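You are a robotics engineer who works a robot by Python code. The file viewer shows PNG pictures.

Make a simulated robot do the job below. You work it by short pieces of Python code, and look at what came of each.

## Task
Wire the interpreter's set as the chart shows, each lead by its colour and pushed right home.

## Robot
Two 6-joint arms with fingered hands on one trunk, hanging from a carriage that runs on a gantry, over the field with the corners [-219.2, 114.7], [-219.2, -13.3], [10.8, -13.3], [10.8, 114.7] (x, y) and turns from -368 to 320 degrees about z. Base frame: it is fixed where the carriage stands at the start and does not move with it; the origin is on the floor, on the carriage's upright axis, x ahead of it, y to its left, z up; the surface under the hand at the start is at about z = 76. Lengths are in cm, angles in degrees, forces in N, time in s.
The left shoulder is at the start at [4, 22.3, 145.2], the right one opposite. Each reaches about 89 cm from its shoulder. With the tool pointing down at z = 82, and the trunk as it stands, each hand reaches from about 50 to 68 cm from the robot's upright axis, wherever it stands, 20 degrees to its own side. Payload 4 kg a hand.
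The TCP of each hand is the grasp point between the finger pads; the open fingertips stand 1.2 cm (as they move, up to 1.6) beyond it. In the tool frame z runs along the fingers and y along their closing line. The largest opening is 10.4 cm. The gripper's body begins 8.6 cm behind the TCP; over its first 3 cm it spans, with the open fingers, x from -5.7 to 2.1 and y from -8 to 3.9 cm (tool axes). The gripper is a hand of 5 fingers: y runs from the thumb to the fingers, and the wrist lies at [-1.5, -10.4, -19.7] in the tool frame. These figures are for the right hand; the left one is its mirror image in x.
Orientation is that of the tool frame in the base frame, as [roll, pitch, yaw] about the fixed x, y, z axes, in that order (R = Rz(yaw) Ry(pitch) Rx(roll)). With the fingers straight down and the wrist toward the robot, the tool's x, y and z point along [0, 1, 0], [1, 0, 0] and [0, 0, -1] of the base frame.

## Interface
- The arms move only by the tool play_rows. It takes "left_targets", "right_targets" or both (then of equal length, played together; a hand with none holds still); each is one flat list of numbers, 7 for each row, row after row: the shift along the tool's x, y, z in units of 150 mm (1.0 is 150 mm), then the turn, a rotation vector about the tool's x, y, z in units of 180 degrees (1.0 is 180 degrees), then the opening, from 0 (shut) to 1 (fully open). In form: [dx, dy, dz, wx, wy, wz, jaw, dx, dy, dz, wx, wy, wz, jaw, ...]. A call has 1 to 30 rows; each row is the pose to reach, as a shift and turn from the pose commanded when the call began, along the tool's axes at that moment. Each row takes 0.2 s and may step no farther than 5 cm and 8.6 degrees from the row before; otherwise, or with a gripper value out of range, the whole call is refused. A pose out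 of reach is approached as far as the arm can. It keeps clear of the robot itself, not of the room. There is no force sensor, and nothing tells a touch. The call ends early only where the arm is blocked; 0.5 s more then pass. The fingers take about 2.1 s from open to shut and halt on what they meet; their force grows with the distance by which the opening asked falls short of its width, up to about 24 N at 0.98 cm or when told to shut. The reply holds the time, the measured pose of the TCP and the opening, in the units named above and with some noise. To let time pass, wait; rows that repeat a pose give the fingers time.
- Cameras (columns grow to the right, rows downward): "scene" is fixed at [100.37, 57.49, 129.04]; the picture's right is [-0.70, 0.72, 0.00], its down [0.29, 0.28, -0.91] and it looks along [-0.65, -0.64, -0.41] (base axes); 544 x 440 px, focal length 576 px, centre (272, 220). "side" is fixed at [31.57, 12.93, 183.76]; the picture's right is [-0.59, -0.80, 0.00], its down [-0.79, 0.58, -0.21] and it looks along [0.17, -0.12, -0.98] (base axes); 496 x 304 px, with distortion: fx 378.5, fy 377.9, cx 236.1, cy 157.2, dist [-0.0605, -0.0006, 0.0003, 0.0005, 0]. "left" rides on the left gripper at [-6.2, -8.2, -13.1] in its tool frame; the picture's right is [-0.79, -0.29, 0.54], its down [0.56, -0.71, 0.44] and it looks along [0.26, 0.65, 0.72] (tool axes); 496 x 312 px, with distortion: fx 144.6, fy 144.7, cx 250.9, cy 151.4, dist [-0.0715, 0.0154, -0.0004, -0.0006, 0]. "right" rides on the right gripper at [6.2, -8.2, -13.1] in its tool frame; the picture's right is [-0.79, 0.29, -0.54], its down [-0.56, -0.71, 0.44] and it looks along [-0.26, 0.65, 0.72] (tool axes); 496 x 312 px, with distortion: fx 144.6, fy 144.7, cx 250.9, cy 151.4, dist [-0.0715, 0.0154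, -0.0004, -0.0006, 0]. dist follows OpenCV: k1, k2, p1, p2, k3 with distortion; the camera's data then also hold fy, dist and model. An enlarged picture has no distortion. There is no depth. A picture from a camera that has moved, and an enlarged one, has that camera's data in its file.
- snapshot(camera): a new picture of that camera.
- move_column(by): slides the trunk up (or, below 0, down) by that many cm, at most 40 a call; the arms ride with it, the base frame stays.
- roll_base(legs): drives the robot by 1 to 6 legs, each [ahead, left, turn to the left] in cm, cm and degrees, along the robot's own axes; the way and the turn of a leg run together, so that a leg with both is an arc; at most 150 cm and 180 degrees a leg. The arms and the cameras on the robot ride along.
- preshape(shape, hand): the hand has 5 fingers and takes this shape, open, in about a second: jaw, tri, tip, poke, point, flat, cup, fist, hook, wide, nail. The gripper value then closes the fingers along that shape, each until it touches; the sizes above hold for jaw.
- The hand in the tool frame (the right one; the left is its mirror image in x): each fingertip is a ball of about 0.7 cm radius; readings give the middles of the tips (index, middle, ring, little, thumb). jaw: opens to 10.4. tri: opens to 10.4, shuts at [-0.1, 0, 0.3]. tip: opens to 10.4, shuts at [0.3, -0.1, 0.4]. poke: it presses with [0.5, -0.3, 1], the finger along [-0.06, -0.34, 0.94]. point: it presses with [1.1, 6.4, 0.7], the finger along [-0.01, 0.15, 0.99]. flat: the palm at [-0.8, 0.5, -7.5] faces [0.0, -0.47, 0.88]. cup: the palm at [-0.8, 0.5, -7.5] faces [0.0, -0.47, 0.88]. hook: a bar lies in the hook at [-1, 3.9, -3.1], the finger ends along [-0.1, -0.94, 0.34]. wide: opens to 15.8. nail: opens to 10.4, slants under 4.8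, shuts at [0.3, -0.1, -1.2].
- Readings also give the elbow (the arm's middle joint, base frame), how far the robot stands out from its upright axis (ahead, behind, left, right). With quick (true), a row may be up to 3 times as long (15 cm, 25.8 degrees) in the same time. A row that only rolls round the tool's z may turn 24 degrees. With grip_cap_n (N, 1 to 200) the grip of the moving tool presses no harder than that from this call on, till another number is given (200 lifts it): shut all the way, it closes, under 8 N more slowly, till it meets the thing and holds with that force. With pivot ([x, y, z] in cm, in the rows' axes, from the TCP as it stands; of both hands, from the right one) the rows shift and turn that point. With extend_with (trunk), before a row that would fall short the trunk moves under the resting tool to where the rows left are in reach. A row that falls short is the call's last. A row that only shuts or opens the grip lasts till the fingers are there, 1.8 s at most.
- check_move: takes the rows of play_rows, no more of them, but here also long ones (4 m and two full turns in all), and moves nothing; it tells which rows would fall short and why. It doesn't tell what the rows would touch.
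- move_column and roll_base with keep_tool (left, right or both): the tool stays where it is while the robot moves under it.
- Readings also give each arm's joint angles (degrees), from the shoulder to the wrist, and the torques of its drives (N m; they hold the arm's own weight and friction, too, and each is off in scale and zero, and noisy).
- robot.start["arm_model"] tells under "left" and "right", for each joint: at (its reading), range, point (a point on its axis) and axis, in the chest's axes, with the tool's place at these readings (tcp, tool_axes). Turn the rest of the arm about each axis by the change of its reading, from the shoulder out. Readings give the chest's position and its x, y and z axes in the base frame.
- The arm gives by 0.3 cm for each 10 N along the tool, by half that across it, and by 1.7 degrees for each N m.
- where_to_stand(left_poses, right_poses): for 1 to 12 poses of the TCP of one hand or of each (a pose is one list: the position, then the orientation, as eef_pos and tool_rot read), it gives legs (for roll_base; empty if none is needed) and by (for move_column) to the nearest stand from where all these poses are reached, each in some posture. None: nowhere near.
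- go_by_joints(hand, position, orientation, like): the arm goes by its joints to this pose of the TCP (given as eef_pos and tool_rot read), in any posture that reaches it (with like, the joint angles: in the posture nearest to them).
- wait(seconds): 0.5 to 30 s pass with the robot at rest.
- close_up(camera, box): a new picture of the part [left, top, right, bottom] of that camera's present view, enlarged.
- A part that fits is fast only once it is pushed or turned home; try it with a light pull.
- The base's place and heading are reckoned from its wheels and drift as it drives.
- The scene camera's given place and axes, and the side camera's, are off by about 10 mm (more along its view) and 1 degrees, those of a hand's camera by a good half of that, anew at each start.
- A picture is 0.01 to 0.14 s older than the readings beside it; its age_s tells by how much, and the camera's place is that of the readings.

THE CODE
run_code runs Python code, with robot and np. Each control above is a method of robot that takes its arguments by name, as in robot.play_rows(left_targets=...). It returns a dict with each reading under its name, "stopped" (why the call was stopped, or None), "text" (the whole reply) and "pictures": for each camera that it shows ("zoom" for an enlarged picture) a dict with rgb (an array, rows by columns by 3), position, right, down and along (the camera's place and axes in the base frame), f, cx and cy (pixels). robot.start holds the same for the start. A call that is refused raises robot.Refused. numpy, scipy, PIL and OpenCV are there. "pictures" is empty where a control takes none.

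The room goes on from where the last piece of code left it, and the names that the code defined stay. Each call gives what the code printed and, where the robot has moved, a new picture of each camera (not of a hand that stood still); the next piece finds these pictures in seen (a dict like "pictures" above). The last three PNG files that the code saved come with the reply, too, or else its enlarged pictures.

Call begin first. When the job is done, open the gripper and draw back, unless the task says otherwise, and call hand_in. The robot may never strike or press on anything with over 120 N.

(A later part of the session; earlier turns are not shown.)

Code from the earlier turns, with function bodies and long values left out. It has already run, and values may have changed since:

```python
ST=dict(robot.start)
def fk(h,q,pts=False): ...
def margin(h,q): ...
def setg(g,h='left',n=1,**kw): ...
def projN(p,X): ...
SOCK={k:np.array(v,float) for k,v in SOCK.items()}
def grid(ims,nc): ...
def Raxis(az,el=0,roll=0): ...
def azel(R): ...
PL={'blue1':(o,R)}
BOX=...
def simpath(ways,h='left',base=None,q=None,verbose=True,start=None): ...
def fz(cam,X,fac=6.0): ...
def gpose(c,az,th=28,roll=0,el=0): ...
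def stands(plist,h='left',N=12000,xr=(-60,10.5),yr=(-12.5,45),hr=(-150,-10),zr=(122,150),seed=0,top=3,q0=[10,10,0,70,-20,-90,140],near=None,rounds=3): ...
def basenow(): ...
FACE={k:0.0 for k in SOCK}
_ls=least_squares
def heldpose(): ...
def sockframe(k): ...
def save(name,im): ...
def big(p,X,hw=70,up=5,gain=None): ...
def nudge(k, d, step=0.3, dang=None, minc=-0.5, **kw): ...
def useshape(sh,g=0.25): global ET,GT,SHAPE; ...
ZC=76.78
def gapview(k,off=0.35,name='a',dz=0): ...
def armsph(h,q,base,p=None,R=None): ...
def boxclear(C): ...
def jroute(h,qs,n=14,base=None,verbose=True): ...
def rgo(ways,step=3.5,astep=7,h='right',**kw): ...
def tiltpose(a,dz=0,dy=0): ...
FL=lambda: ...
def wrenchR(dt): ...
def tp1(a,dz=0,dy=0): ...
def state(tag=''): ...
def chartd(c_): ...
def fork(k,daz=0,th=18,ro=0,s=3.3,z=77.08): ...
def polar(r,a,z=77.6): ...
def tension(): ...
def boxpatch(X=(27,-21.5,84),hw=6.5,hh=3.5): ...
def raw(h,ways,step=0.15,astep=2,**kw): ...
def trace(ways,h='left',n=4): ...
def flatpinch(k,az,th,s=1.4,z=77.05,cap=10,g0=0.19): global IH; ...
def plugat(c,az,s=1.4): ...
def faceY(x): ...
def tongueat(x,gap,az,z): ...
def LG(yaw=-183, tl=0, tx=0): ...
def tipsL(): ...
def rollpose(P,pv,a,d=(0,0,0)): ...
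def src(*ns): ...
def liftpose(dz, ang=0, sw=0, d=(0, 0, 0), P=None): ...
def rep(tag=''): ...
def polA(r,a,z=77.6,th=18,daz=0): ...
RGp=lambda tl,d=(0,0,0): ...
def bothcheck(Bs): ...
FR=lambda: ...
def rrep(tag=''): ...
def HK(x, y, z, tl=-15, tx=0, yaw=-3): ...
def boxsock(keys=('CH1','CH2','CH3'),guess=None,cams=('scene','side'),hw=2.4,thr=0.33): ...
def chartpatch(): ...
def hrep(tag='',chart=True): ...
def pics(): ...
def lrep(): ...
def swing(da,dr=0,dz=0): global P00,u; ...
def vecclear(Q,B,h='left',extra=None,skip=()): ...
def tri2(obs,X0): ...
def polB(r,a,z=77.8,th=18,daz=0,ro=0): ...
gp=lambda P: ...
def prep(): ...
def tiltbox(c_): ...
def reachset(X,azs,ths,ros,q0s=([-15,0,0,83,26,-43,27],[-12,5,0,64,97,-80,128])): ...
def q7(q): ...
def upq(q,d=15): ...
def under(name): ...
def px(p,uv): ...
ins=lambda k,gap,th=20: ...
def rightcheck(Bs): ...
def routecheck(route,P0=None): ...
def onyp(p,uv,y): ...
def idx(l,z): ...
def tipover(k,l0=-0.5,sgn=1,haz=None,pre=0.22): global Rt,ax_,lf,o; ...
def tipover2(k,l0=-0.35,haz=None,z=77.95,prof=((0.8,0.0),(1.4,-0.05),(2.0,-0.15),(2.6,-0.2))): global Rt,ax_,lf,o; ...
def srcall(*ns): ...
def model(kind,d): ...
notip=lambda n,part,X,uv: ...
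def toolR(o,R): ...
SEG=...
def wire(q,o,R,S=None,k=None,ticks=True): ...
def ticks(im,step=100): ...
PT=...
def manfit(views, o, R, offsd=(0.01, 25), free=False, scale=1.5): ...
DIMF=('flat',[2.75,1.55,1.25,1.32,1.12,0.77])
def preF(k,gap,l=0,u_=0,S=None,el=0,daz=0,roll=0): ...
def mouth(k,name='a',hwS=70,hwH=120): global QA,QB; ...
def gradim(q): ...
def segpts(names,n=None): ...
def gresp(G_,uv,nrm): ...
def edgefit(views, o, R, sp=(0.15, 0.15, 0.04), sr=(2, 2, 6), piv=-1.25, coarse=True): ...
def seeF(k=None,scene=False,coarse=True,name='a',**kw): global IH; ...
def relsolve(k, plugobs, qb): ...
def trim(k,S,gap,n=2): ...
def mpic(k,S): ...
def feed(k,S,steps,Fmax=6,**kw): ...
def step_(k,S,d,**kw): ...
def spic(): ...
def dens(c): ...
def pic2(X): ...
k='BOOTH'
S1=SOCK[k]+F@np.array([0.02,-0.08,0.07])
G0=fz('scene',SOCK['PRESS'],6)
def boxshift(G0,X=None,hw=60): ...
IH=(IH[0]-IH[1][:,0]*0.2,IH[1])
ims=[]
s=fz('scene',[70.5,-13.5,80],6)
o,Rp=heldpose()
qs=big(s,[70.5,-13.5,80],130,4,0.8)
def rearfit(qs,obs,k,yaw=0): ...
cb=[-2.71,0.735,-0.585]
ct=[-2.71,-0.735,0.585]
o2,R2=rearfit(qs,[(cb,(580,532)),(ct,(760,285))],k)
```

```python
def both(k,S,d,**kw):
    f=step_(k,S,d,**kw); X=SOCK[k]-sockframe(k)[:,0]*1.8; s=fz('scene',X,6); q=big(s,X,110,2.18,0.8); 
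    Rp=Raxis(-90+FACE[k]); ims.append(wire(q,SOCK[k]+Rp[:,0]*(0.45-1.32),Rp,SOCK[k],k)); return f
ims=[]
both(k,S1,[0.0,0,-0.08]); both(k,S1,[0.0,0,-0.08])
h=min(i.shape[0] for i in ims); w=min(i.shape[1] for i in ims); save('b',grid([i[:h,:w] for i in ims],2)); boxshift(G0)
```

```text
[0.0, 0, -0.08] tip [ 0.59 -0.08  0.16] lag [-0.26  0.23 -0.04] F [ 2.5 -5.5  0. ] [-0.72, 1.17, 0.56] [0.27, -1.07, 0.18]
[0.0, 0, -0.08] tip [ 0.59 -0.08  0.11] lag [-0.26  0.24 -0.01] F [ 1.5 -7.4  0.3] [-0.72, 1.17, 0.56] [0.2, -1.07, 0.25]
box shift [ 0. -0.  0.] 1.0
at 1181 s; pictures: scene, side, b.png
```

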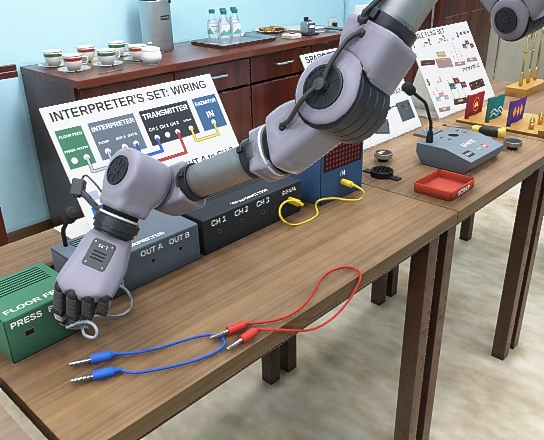

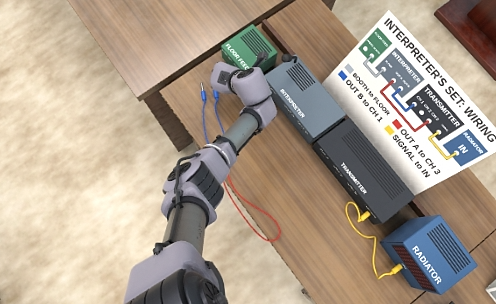

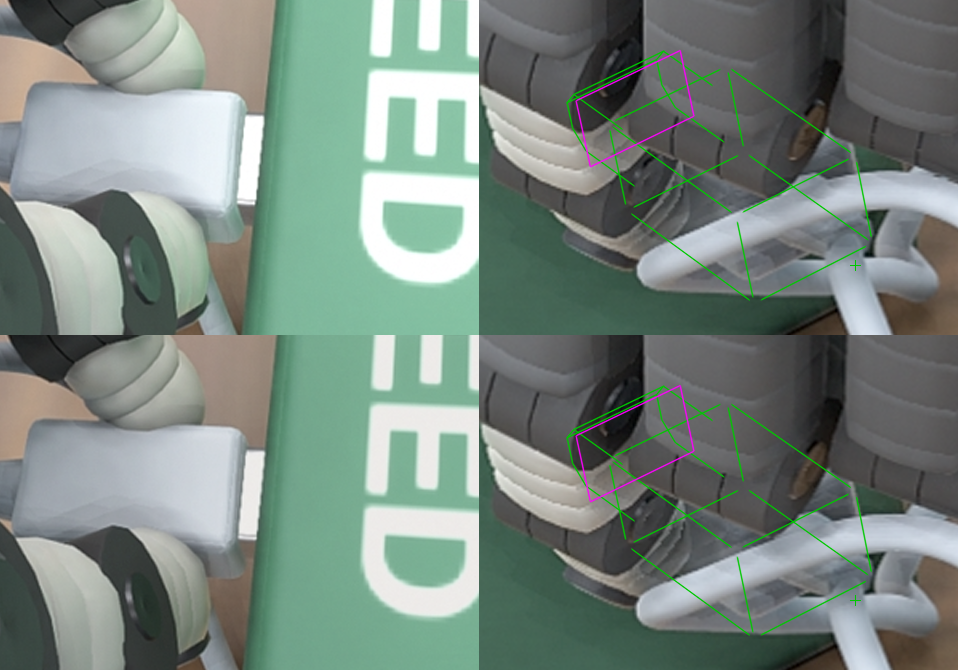

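```python
ims=[]
both(k,S1,[0.12,0,0],grip_cap_n=19); both(k,S1,[0.15,0,0]); both(k,S1,[0.15,0,0])
h=min(i.shape[0] for i in ims); w=min(i.shape[1] for i in ims); save('b',grid([i[:h,:w] for i in ims],2)); boxshift(G0)
```

```text
[0.12, 0, 0] tip [ 0.72 -0.08 -0.01] lag [-0.25  0.23 -0.13] F [ 3.8 -5.8 -0.9] [-0.72, 1.17, 0.56] [0.27, -1.04, 0.27]
[0.15, 0, 0] tip [ 0.74 -0.1   0.03] lag [-0.38  0.21 -0.08] F [ 4.9 -6.8 -0.7] [-0.72, 1.17, 0.56] [0.27, -1.04, 0.27]
[0.15, 0, 0] tip [ 0.85 -0.01  0.01] lag [-0.43  0.3  -0.09] F [ 5.9 -7.3 -0.6] [-0.72, 1.17, 0.56] [0.27, -1.04, 0.27]
box shift [ 0. -0.  0.] 1.0
at 1183 s; pictures: scene, side, b.png
```

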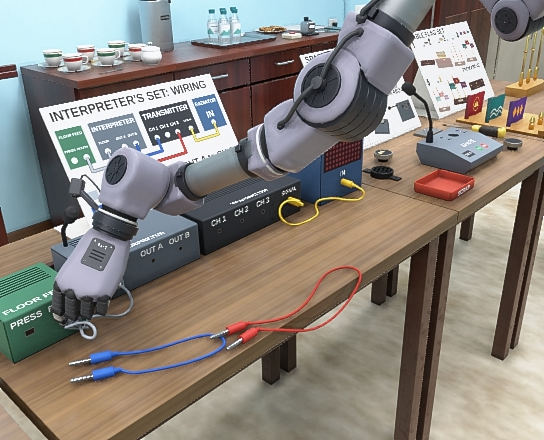

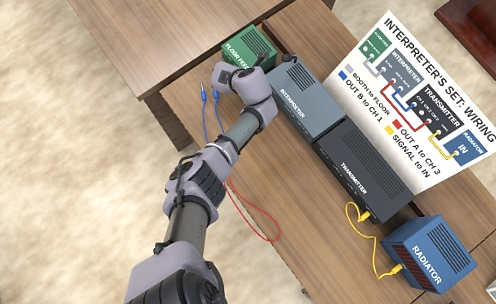

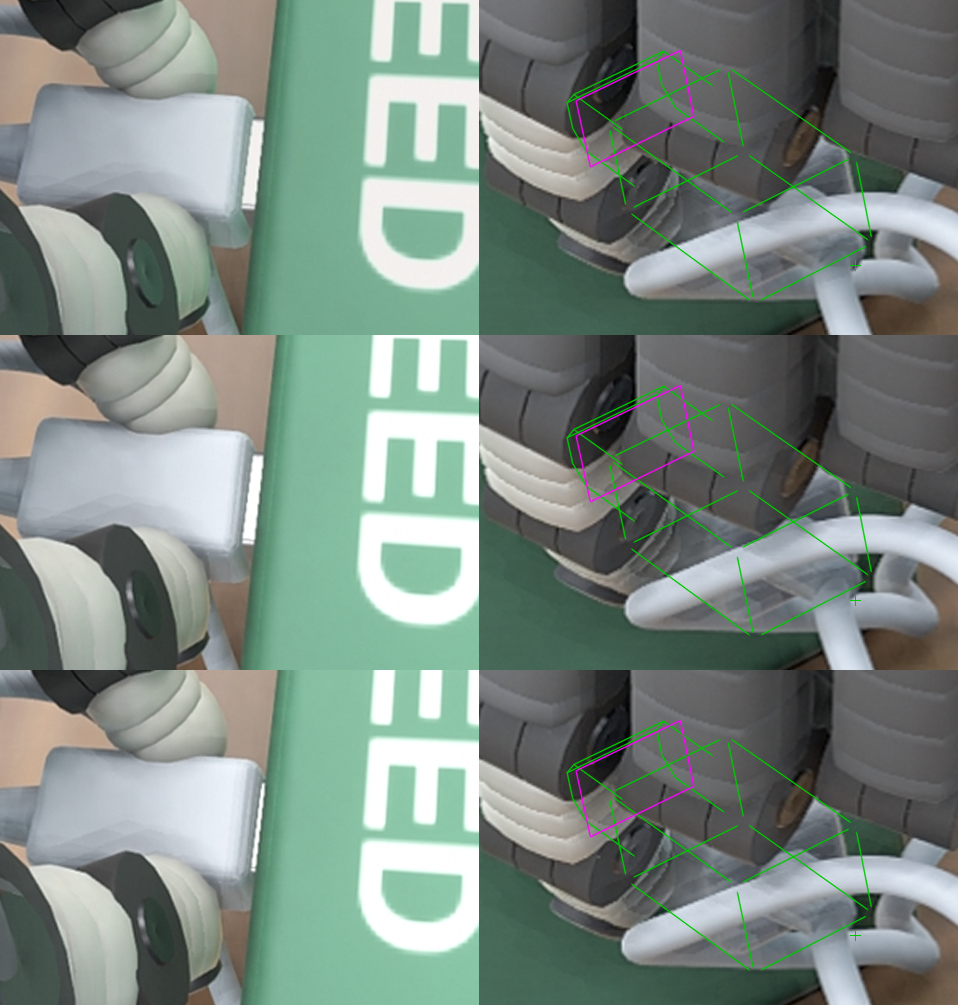

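```python
ims=[]
for d in ([0.15,-0.03,0.03],[0.15,0,0],[0.15,0,0]):
    both(k,S1,d)
    if np.linalg.norm(boxshift(G0))>0.08: break
h=min(i.shape[0] for i in ims); w=min(i.shape[1] for i in ims); save('b',grid([i[:h,:w] for i in ims],2))
```

```text
[0.15, -0.03, 0.03] tip [ 0.89 -0.21 -0.12] lag [-0.53  0.14 -0.25] F [ 6.9 -7.4 -1.1] [-0.72, 1.17, 0.56] [0.27, -1.04, 0.27]
box shift [ 0. -0.  0.] 1.0
[0.15, 0, 0] tip [ 1.   -0.1  -0.02] lag [-0.57  0.24 -0.15] F [ 6.3 -7.3  1. ] [-0.72, 1.17, 0.56] [0.27, -1.04, 0.27]
box shift [ 0. -0.  0.] 1.0
[0.15, 0, 0] tip [ 1.04 -0.1   0.02] lag [-0.68  0.24 -0.1 ] F [ 9.  -7.4 -1.7] [-0.72, 1.17, 0.56] [0.27, -1.04, 0.27]
box shift [ 0. -0.  0.] 1.0
at 1185 s; pictures: scene, side, b.png
```

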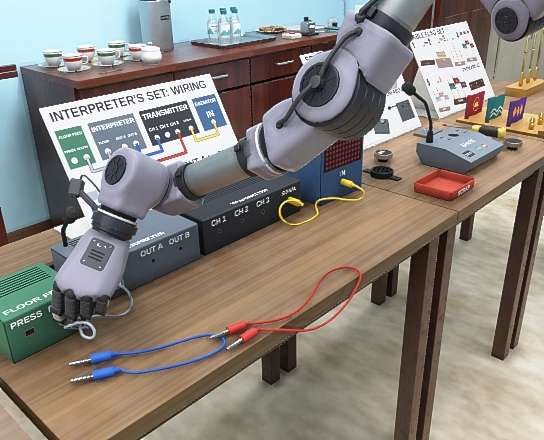

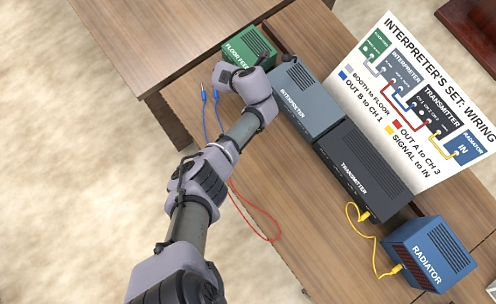

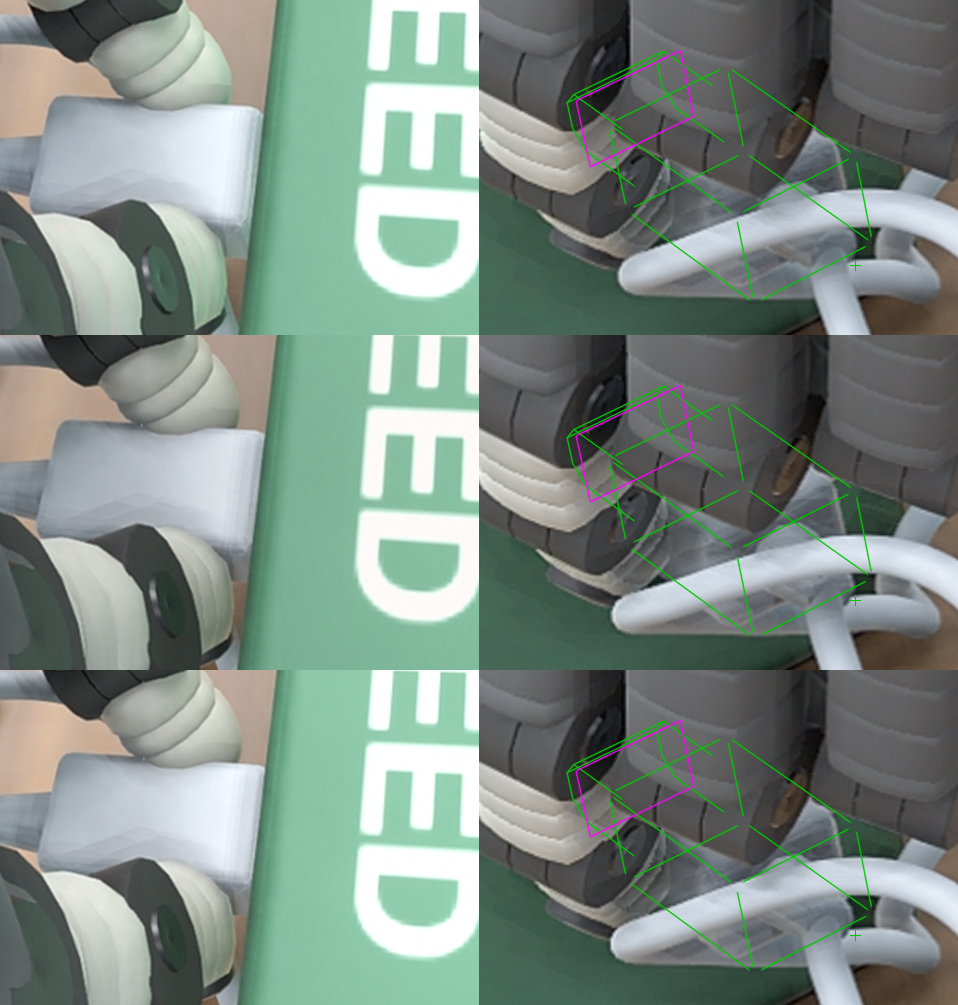

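```python
ims=[]
for d in ([0.15,-0.03,0.02],[0.15,0,0],[0.15,0,0]):
    both(k,S1,d,grip_cap_n=24)
    if np.linalg.norm(boxshift(G0))>0.08: break
h=min(i.shape[0] for i in ims); w=min(i.shape[1] for i in ims); save('b',grid([i[:h,:w] for i in ims],2))
```

```text
[0.15, -0.03, 0.02] tip [ 1.13 -0.03 -0.11] lag [-0.74  0.34 -0.26] F [11.  -6.8 -2.1] [-0.72, 1.17, 0.56] [0.27, -1.04, 0.27]
box shift [ 0. -0.  0.] 1.0
[0.15, 0, 0] tip [ 1.34 -0.02 -0.09] lag [-0.68  0.35 -0.24] F [11.4 -6.6 -2.6] [-0.72, 1.17, 0.56] [0.45, -0.98, 0.21]
box shift [ 0. -0.  0.] 1.0
[0.15, 0, 0] tip [ 1.64 -0.09  0.03] lag [-0.53  0.28 -0.12] F [11.  -4.1 -4.6] [-0.72, 1.17, 0.56] [0.45, -0.98, 0.21]
box shift [ 0. -0.  0.] 0.99
at 1187 s; pictures: scene, left, side, b.png
```

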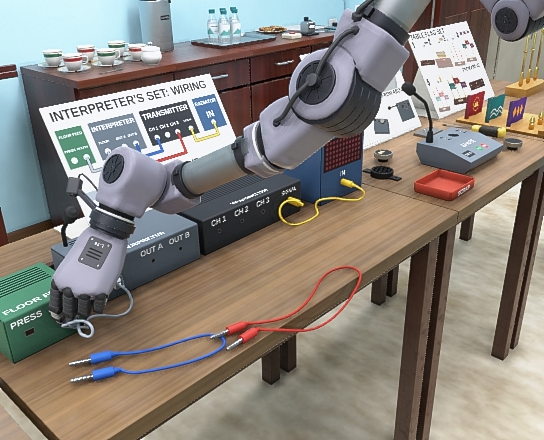

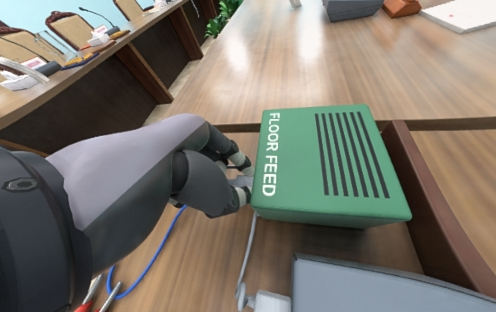

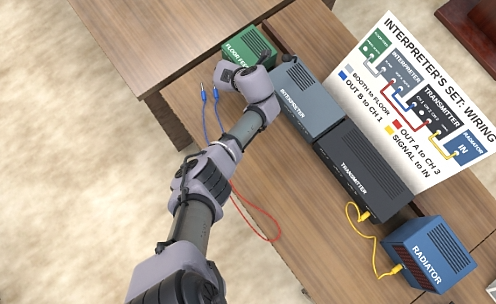

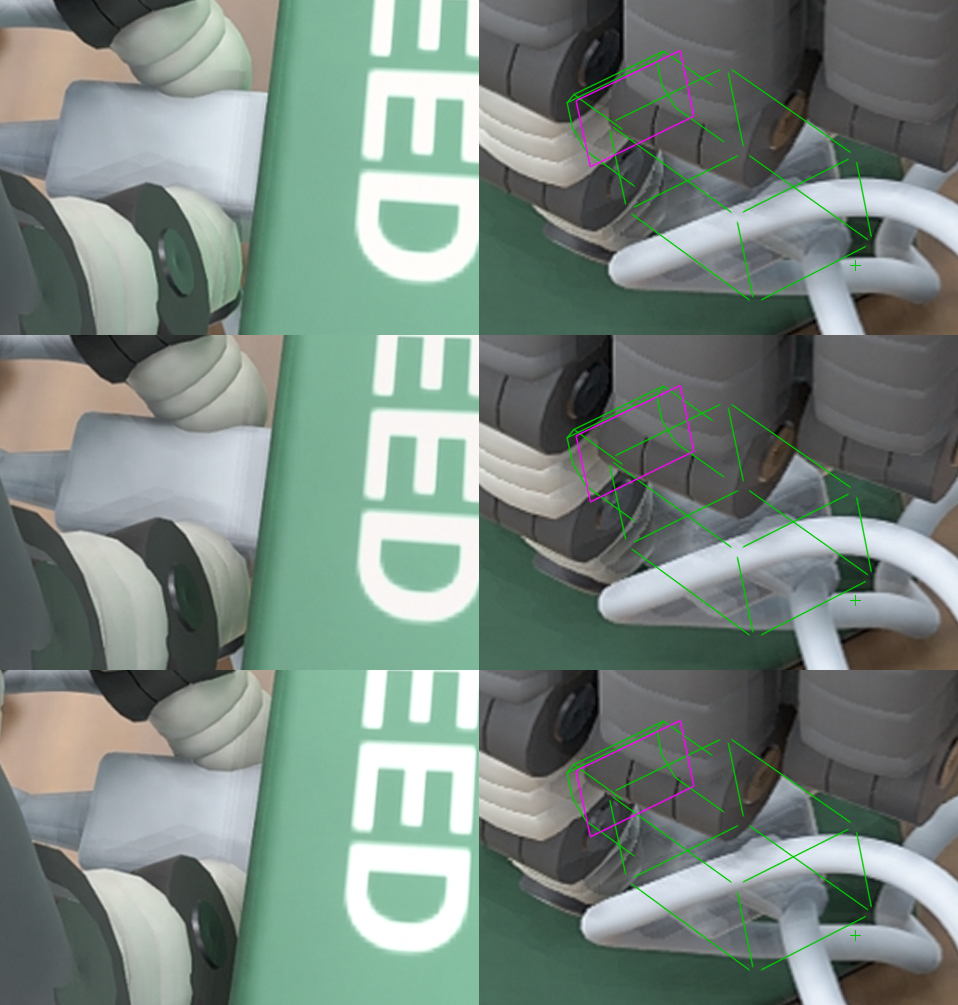

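```python
ims=[]
both(k,S1,[0.15,0,0]); boxshift(G0)
both(k,S1,[-0.4,0.12,-0.05]); both(k,S1,[-0.3,0.1,-0.03]); boxshift(G0)
h=min(i.shape[0] for i in ims); w=min(i.shape[1] for i in ims); save('b',grid([i[:h,:w] for i in ims],2))
```

```text
[0.15, 0, 0] tip [ 1.55 -0.06  0.03] lag [-0.77  0.31 -0.12] F [ 8.8 -8.7  1.3] [-0.72, 1.17, 0.56] [0.45, -0.98, 0.21]
box shift [ 0. -0.  0.] 0.99
[-0.4, 0.12, -0.05] tip [ 1.54 -0.12  0.07] lag [-0.38  0.14 -0.04] F [ 7.8 -2.5 -2.2] [-0.72, 1.17, 0.56] [0.3, -1.06, 0.17]
[-0.3, 0.1, -0.03] tip [ 1.5  -0.11  0.06] lag [-0.12  0.04 -0.02] F [ 4.1 -4.2 -0.4] [-0.72, 1.17, 0.56] [0.3, -1.06, 0.17]
box shift [ 0. -0.  0.] 0.99
at 1189 s; pictures: scene, side, b.png
```

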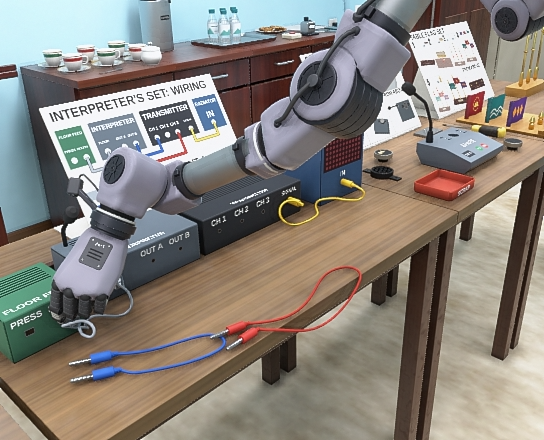

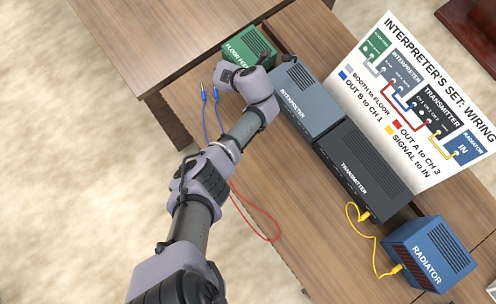

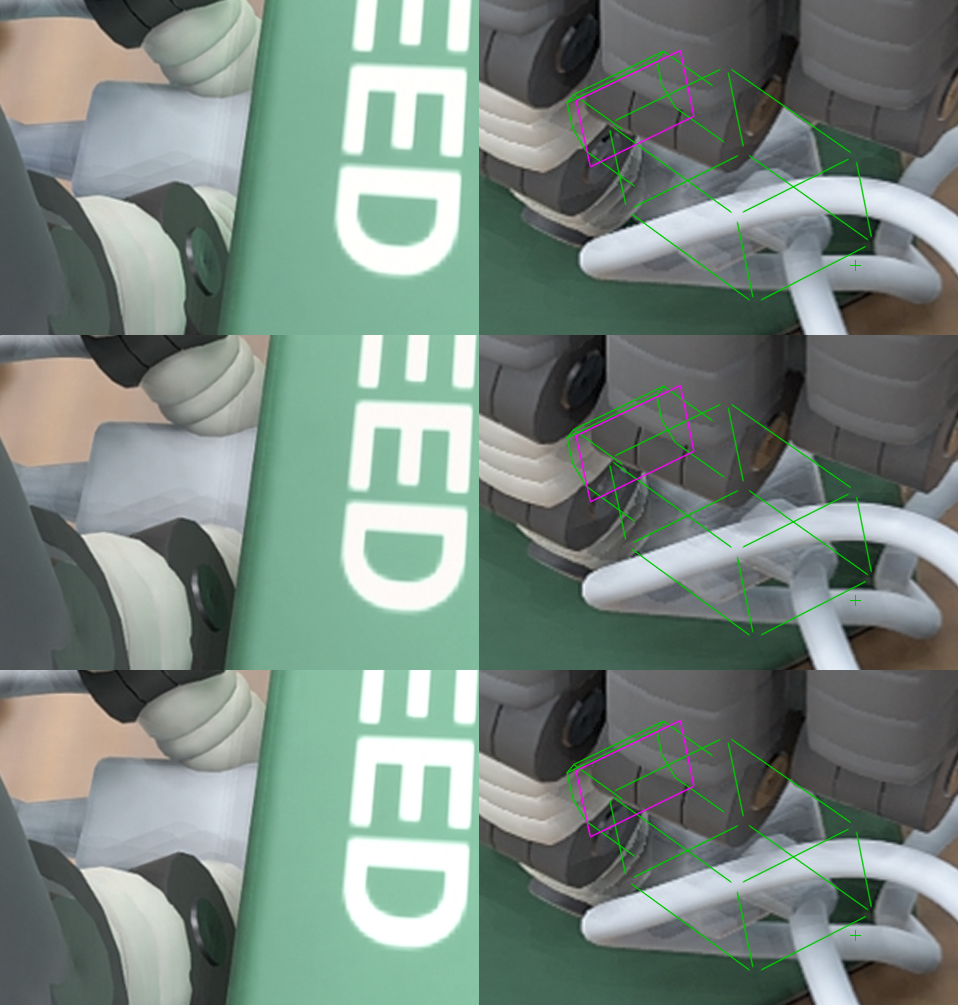

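```python
ims=[]
both(k,S1,[-0.35,0,0]); both(k,S1,[0.28,0,0])
h=min(i.shape[0] for i in ims); w=min(i.shape[1] for i in ims); save('b',grid([i[:h,:w] for i in ims],2))
setg(0.24,n=2,grip_cap_n=200)
nudge(k,[-0.6,0,2.6]); nudge(k,[-1.5,0,1.5]); gapview(k); boxshift(G0)
s=fz('scene',[66,-13,79],4); save('c',s['rgb'])
```

```text
[-0.35, 0, 0] tip [ 1.41 -0.13 -0.02] lag [ 0.14  0.03 -0.1 ] F [-1.1 -2.7  1.8] [-0.72, 1.17, 0.56] [0.14, -1.02, 0.2]
[0.28, 0, 0] tip [ 1.48 -0.17 -0.02] lag [-0.07 -0.02 -0.1 ] F [ 2.3 -1.9 -0.2] [-0.52, 1.12, 0.48] [0.1, -1.2, 0.28]
sim: margin 40.9 err 0.01 q [  8.  31.  55.  -6. -65. 128.] clear (2.7, 'thumb', 'green')
sim: margin 43.3 err 0.0 q [  3.  33.  64.  -3. -69. 129.] clear (4.5, 'thumb', 'green')
sim: margin 41.8 err 0.0 q [ -1.  34.  67.  -2. -70. 130.] clear (5.3, 'thumb', 'green')
cam off face 0.259517764764831 dist 20.590202241343626
box shift [-0.03 -0.02  0.  ] 0.97
at 1198 s; pictures: scene, left, side, b.png, a.png, c.png
```

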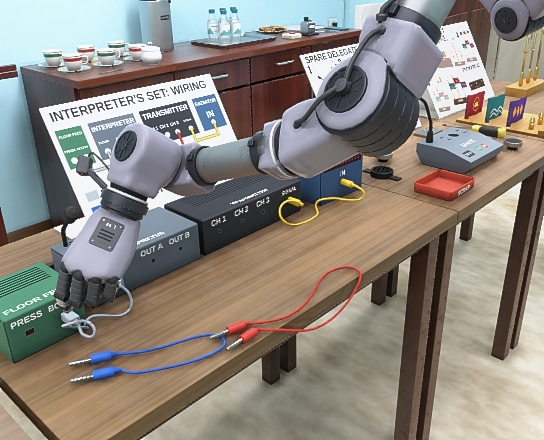

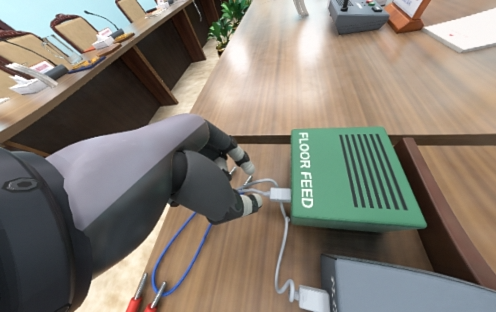

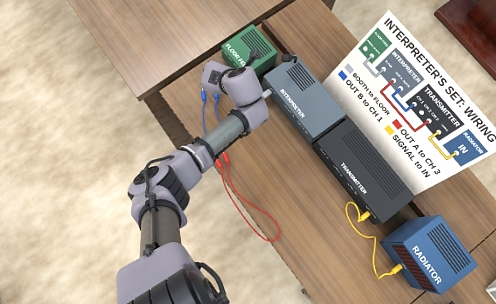

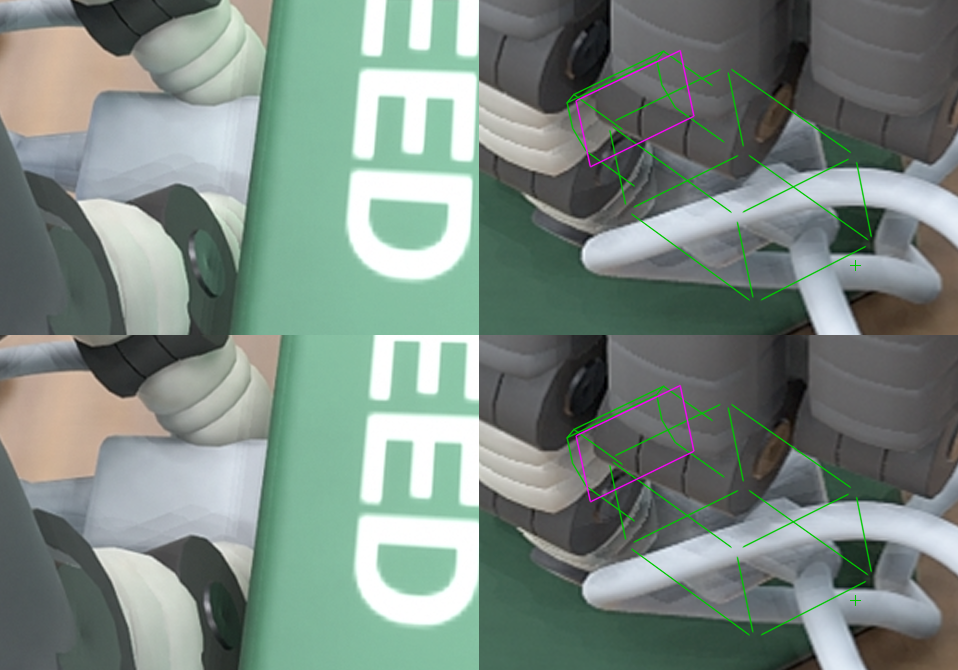

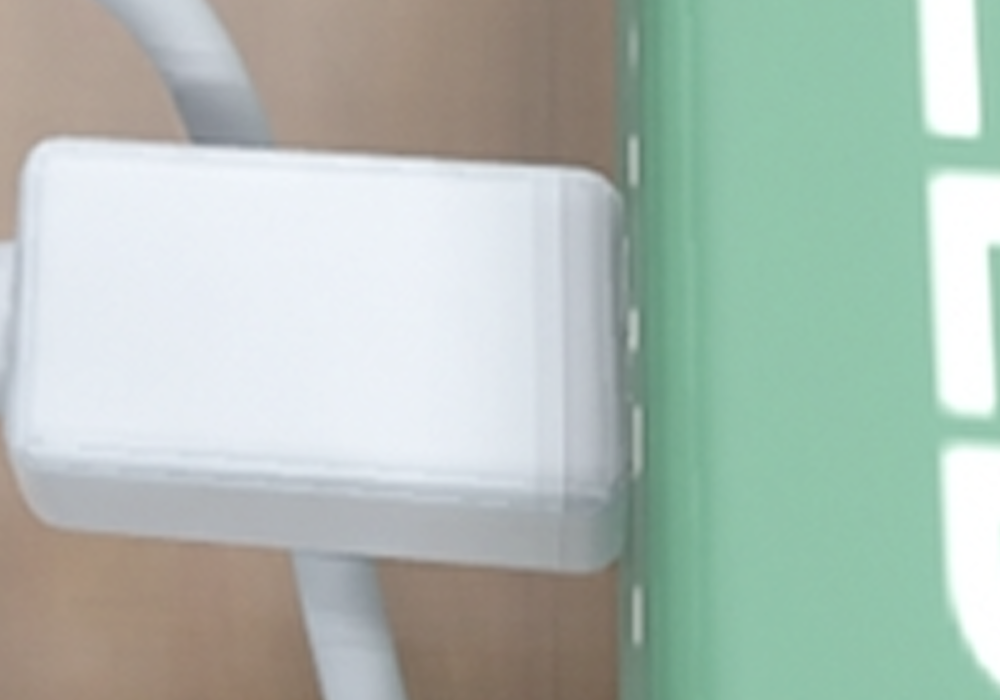

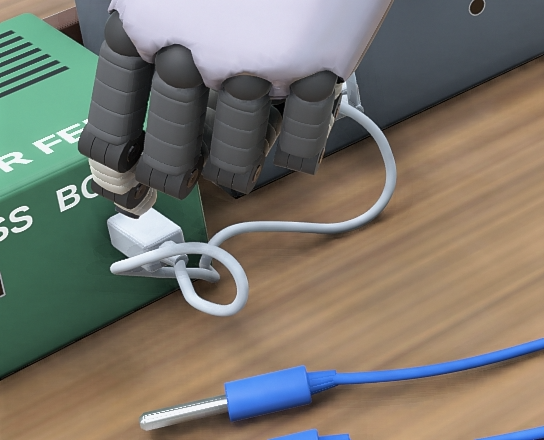

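```python
nudge(k,[-4,0,6],step=2.5,minc=1)
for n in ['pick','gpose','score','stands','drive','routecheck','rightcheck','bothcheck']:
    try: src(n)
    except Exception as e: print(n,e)
```

```text
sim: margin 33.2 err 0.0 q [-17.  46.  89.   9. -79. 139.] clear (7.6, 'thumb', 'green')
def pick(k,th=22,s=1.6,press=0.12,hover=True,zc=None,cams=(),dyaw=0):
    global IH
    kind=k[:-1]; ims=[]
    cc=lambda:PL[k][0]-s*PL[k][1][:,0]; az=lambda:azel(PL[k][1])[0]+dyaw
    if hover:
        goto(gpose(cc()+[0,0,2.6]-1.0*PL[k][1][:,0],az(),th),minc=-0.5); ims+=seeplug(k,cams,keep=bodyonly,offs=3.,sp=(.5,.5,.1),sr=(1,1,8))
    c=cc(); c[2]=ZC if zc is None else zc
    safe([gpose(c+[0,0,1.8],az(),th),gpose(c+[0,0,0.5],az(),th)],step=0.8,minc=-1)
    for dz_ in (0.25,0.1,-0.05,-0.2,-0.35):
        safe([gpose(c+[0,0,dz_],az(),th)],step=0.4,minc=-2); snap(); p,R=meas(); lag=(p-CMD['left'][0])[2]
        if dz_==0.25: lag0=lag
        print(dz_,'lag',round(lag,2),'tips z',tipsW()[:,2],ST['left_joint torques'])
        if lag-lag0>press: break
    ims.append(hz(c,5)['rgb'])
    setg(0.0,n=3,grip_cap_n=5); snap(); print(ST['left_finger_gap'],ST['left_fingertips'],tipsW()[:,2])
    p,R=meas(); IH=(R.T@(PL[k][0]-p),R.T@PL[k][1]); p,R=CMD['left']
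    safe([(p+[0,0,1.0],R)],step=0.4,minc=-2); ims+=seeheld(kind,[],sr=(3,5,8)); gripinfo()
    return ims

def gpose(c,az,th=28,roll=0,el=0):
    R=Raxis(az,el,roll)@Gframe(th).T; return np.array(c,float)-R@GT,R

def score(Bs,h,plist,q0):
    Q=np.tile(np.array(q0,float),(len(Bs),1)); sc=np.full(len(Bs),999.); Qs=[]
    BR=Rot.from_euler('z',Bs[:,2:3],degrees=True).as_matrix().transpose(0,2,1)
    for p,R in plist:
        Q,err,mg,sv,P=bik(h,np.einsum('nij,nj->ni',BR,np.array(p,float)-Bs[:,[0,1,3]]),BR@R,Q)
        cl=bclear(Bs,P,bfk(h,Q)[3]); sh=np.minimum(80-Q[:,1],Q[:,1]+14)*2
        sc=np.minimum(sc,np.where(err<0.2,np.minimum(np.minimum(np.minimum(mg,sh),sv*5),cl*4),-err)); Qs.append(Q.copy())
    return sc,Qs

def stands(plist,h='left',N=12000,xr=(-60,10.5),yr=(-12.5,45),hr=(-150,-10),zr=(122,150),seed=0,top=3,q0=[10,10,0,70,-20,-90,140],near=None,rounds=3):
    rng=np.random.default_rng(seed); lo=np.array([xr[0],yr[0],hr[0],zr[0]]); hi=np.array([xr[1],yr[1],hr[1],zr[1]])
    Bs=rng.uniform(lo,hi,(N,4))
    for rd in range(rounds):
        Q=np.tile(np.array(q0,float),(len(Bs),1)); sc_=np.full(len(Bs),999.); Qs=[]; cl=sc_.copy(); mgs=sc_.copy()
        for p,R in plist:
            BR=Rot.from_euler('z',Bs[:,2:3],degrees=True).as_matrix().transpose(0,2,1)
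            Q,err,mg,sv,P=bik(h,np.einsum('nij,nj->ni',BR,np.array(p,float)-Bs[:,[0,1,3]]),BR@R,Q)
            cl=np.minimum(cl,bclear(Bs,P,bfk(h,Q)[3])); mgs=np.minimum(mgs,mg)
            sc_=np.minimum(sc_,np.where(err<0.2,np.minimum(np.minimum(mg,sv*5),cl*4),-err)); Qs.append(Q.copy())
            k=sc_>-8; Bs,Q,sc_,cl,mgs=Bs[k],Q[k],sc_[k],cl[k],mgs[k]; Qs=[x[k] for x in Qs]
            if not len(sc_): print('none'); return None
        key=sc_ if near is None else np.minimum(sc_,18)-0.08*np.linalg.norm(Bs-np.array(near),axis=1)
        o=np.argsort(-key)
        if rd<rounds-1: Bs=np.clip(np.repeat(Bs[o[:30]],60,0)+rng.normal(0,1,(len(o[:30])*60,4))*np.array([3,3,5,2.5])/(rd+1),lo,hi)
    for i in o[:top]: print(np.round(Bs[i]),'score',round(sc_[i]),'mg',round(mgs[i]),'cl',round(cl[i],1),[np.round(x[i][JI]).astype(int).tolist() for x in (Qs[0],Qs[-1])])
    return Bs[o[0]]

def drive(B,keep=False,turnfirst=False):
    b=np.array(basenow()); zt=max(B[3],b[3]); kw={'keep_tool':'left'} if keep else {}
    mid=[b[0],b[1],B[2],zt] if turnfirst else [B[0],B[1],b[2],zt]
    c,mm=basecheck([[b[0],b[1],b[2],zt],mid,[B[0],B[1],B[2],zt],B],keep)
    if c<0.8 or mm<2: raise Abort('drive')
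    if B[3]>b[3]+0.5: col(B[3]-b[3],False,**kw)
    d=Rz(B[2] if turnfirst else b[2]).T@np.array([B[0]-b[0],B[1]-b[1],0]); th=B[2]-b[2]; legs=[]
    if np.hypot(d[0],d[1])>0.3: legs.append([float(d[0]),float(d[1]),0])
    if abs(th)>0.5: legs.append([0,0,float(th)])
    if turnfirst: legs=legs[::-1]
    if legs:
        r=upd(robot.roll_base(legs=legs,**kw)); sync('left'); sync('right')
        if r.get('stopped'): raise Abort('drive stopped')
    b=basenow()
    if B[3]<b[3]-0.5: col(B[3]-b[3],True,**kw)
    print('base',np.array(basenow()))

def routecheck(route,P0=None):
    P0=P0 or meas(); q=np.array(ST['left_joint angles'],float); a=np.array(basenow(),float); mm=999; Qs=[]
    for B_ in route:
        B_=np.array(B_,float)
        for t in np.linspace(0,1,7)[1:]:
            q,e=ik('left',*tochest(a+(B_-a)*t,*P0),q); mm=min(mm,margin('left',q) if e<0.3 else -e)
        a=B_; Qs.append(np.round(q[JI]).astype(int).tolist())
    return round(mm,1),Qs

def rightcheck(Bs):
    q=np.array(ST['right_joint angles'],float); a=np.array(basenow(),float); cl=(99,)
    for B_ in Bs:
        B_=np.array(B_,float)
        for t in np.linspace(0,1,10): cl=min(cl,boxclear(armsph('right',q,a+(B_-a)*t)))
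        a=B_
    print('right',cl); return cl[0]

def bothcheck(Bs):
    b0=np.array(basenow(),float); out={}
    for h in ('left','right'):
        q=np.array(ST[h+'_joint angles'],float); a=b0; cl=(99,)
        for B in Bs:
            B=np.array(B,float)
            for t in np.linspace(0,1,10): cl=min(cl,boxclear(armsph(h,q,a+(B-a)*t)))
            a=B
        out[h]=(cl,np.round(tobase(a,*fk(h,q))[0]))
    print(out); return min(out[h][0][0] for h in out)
at 1199 s; pictures: scene, left, side
```

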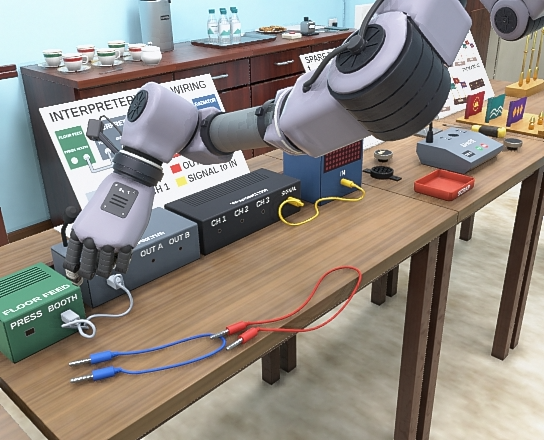

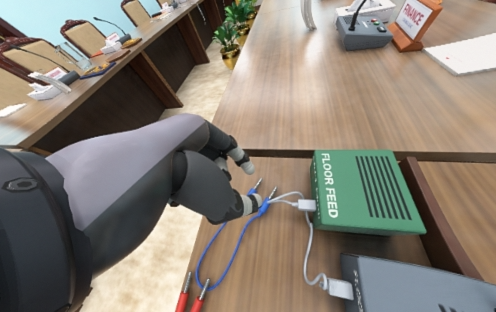

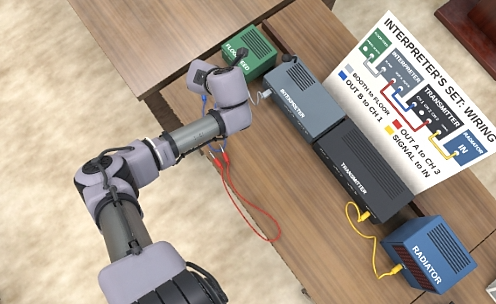

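```python
useshape('nail')
import time
def pickposes(k,th=20,daz=0,s=1.75):
    o,R=PL[k]; c=o-s*R[:,0]; c[2]=ZC; az=azel(R)[0]+daz
    return [gpose(c+[0,0,4],az,th),gpose(c,az,th)]
for kk in ['red2','blue1']:
    t=time.time(); print(kk); stands(pickposes(kk),hr=(-120,60),xr=(-30,10.5),N=15000,top=4); print(time.time()-t)
print(BOX)
```

```text
red2
[-19. -12. -37. 132.] score 27 mg 27 cl 6.9 [[25, 19, 51, -20, -88, 141], [29, 17, 38, -22, -79, 145]]
[-19. -12. -36. 132.] score 26 mg 27 cl 6.9 [[26, 18, 51, -20, -88, 141], [29, 17, 38, -22, -79, 144]]
[-19. -12. -38. 133.] score 26 mg 26 cl 6.9 [[23, 19, 53, -19, -89, 142], [26, 18, 40, -21, -80, 145]]
[-19. -12. -39. 133.] score 26 mg 26 cl 6.9 [[23, 21, 51, -17, -88, 142], [27, 19, 38, -20, -79, 146]]
2.649658203125
blue1
[  4.  22. -80. 136.] score 14 mg 14 cl 3.6 [[21, 23, 48, -11, -91, 155], [27, 21, 31, -14, -79, 158]]
[  3.   9. -76. 141.] score 14 mg 14 cl 3.6 [[5, 25, 58, -7, -85, 156], [11, 22, 42, -11, -75, 158]]
[  9.  -1. -68. 142.] score 14 mg 14 cl 3.6 [[-7, 19, 73, -14, -86, 156], [-3, 17, 61, -17, -77, 158]]
[  9. -12. -64. 144.] score 14 mg 14 cl 3.5 [[-17, 24, 75, -10, -77, 157], [-12, 21, 62, -14, -69, 158]]
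2.5580854415893555
{'green': ([68, -27, 70], [79.5, -15, 84]), 'interp': ([41.8, -32, 70], [64.6, -19.1, 84]), 'mic': ([59, -33, 84], [66, -24, 95]), 'trans': ([12, -31.5, 70], [40.4, -19.0, 84.0]), 'rad': ([-6.5, -29, 70], [8.3, -16.8, 92.8]), 'table': ([-120, -60, 60], [82, 6.5, 76.2]), 'chart': ([5, -60, 70], [60, -36, 88]), 'stuff': ([-60, -60, 70], [-8, 2, 83]), 'mic2': ([-46, -30, 70], [-23, -14, 99]), 'signs': ([-100, -60, 70], [-25, -30, 107]), 'flags': ([-130, -30, 70], [-58, -5, 100]), 'chart2': ([5, -60, 70], [60, -39.8, 96]), 'chart3': ([5, -60, 70], [60, -44, 107])}
at 1202 s; pictures: scene, side
```

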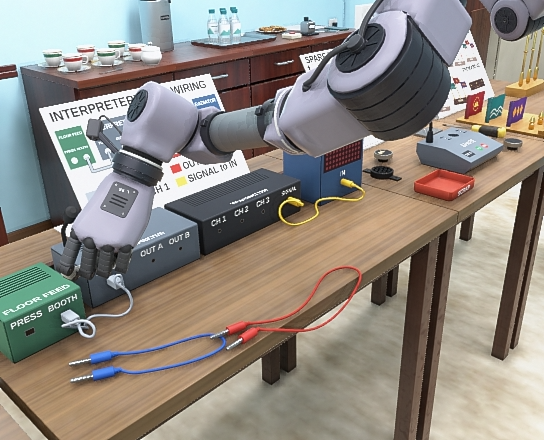

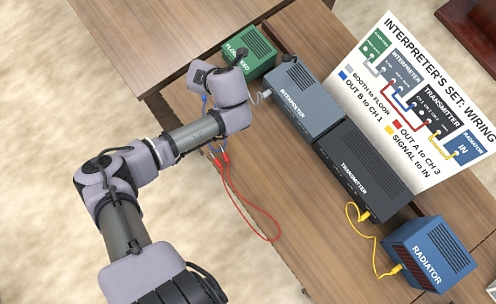

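```python
def insposes(k,th=20,s=1.75,roll=0,gaps=(4.5,-2.9)):
    F=sockframe(k); return [gpose(SOCK[k]-F[:,0]*(g+2.9+s),-90+FACE[k],th,roll) for g in gaps]
def midposes(kk,k,th=20):
    a=azel(PL[kk][1])[0]; c0=PL[kk][0]; c1=SOCK[k]+[0,9,0]
    return [gpose(c0+(c1-c0)*t+[0,0,5*(1-t)+1],a+(-90-a)*t,th) for t in (0.33,0.66)]
for kk,k in [('red2','OUTA'),('red1','CH3'),('blue1','OUTB'),('blue2','CH1'),('blue2','OUTB'),('blue1','CH1')]:
    print(kk,k); stands(pickposes(kk)[::-1]+midposes(kk,k)+insposes(k),hr=(-120,20),xr=(-30,10.5),N=15000,top=2)
```

```text
red2 OUTA
[-22. -12. -43. 132.] score 26 mg 26 cl 6.9 [[25, 24, 39, -14, -80, 146], [15, 18, 69, -1, -51, 65]]
[-21. -12. -44. 132.] score 26 mg 26 cl 7.0 [[24, 24, 41, -13, -80, 146], [14, 19, 70, -1, -51, 66]]
red1 CH3
[-14. -12. -62. 146.] score 6 mg 6 cl 1.5 [[12, 26, 21, -4, -60, 165], [-34, -2, 85, -54, -36, 122]]
[-17. -12. -66. 144.] score 6 mg 6 cl 1.6 [[11, 30, 18, 2, -58, 163], [-36, 3, 89, -48, -40, 123]]
blue1 OUTB
[ -0.  11. -83. 141.] score 14 mg 14 cl 3.6 [[16, 28, 27, -6, -66, 158], [-15, 7, 85, -33, -61, 120]]
[  1.  10. -81. 140.] score 14 mg 14 cl 3.5 [[10, 27, 40, -5, -73, 158], [-16, 5, 88, -35, -62, 117]]
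blue2 CH1
[-10.  17. -84. 127.] score 18 mg 19 cl 4.6 [[17, 43, 39, 7, -81, 145], [-9, 10, 108, -27, -87, 106]]
[-10.   9. -79. 129.] score 18 mg 18 cl 4.5 [[15, 41, 38, 5, -75, 143], [-18, 8, 110, -28, -79, 105]]
blue2 OUTB
[ -4.   9. -78. 136.] score 20 mg 21 cl 5.1 [[10, 34, 42, 0, -74, 151], [-15, 11, 95, -27, -68, 111]]
[ -2.  -8. -70. 142.] score 20 mg 20 cl 5.1 [[1, 32, 38, -2, -58, 150], [-32, 11, 92, -34, -48, 119]]
blue1 CH1
[ -3.  25. -95. 130.] score 14 mg 14 cl 3.4 [[16, 40, 38, 8, -84, 156], [-6, 7, 97, -31, -87, 117]]
[ -5.  16. -88. 131.] score 13 mg 14 cl 3.4 [[6, 40, 50, 10, -84, 155], [-15, 4, 104, -34, -81, 113]]
at 1202 s; pictures: none, as the robot has not moved
```

```python
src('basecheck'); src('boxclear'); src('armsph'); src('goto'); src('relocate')
print(basenow(),ST['stands out'],ST['trunk travel left (down, up)'],ST['right_eef_pos'],ST['right_elbow'],ST['chest position'])
Bt=[-21,-11.5,-44,132]
P0=gpose([54,2,90],-50,20)
route=[[-3,16,-94,141.2],[-3,16,-77,141.2],[-12,2,-77,141.2],[-12,2,-60,141.2],[-21,-11.5,-60,141.2],[-21,-11.5,-44,141.2],Bt]
simpath([P0]); rightcheck(route)
```

```text
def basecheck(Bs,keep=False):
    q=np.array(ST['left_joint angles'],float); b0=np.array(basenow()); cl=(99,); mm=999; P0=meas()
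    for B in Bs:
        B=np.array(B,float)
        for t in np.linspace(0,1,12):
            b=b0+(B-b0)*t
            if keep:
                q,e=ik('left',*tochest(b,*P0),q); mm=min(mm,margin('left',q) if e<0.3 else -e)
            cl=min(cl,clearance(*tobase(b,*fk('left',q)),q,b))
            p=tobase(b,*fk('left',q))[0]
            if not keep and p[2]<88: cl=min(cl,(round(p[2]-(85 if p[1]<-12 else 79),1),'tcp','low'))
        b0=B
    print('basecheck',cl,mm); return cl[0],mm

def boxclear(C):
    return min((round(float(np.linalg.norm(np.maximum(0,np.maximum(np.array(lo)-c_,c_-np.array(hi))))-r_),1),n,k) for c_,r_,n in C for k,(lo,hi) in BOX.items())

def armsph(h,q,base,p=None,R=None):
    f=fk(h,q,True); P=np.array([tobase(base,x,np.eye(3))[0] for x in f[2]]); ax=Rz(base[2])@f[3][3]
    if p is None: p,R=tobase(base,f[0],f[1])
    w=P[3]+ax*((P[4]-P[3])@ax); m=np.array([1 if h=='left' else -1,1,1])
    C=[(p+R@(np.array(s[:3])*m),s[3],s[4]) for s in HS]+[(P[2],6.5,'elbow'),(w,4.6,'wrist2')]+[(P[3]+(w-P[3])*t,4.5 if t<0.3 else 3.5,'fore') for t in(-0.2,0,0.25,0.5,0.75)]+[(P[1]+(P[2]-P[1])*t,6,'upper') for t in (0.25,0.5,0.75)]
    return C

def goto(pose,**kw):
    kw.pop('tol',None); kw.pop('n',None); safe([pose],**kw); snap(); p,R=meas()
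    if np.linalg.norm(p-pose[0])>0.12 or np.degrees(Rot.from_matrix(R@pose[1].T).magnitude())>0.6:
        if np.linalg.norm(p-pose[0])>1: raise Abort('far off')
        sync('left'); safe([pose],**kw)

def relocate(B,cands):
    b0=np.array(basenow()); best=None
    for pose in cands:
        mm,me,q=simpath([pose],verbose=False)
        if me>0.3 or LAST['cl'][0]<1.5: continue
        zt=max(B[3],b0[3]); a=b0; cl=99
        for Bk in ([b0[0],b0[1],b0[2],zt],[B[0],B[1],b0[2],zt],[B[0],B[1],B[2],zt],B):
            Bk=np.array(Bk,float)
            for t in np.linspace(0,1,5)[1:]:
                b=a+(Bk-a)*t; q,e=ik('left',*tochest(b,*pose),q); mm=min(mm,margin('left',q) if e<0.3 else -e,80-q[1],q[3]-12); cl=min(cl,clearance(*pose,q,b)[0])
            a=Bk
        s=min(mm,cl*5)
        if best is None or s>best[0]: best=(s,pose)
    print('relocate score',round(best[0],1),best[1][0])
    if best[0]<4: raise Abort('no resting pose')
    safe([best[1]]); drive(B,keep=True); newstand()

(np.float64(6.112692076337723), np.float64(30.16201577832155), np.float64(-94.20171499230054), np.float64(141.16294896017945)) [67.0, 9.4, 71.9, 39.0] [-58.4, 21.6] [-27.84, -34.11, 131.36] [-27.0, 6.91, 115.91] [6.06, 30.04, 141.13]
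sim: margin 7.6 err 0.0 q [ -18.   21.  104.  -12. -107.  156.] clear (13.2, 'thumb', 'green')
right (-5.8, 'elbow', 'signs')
at 1202 s; pictures: none, as the robot has not moved
```

```python
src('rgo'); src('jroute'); print(ST['right_joint angles'],[j['range'] for j in robot.start['arm_model']['right']['joints']] if 'joints' in robot.start['arm_model']['right'] else robot.start['arm_model']['right'])
for q in ([35,15,0,115,36,-80,-110],[60,15,0,100,36,-80,-110],[70,20,0,90,36,-70,-110],[50,50,0,100,36,-70,-110]):
    q=np.array(q,float); f=fk('right',q,True); C=armsph('right',q,np.array(Bt,float)); print(q,np.round(f[0]),np.round(f[2][2]),boxclear(C),margin('right',q))
```

```text
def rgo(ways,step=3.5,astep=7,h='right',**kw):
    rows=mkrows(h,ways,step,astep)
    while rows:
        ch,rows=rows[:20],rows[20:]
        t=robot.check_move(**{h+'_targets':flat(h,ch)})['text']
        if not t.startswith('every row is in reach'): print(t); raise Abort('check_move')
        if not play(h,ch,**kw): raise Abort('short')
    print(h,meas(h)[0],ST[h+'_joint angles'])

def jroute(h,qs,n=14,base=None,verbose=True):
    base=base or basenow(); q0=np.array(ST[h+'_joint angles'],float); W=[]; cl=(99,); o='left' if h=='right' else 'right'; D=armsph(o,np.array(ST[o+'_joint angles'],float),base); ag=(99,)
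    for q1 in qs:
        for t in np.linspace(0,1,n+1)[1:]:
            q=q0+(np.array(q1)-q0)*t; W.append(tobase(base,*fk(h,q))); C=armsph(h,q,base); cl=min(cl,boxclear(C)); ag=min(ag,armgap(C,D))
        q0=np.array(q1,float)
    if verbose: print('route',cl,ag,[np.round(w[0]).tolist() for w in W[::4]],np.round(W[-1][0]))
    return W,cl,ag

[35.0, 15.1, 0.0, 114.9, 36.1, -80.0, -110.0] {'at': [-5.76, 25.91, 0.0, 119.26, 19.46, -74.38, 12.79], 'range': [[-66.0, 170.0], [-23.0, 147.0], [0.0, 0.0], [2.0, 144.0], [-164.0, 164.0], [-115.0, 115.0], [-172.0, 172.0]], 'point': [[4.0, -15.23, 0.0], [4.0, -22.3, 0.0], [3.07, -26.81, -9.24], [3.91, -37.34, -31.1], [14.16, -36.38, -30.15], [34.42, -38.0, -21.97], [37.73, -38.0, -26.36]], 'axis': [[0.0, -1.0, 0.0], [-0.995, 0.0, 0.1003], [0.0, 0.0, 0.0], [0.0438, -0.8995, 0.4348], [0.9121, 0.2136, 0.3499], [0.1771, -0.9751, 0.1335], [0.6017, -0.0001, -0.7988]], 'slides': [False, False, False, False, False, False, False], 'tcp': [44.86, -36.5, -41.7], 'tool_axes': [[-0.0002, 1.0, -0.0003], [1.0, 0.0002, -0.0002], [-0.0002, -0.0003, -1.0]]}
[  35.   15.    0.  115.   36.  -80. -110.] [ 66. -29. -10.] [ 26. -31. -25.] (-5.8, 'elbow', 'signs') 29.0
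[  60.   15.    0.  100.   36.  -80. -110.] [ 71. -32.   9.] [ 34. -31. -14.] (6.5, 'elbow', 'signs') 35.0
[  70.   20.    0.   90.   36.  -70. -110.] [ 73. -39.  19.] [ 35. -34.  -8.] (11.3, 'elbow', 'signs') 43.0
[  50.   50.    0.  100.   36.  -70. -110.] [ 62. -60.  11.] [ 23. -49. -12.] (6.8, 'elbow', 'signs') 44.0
at 1202 s; pictures: none, as the robot has not moved
```

```python
W,cl,ag=jroute('right',[[66,15,0,95,36,-72,-110]],n=10)
if cl[0]>5 and ag[0]>5: rgo(W)
P0=gpose([56,0,88],-62,20)
simpath([P0]); rightcheck(route)
```

```text
route (20.0, 'elbow', 'mic2') (41.5, 'upper', 'upper') [[-28.0, -35.0, 134.0], [-30.0, -38.0, 144.0], [-32.0, -40.0, 155.0]] [-32. -40. 157.]
right [-32.03 -40.07 157.37] [66.5, 14.8, 0.0, 94.5, 36.1, -72.1, -110.3]
sim: margin 19.2 err 0.0 q [-19.  22.  99. -13. -96. 148.] clear (11.6, 'hand', 'table')
right (10.1, 'elbow', 'signs')
at 1204 s; pictures: scene, right, side
```

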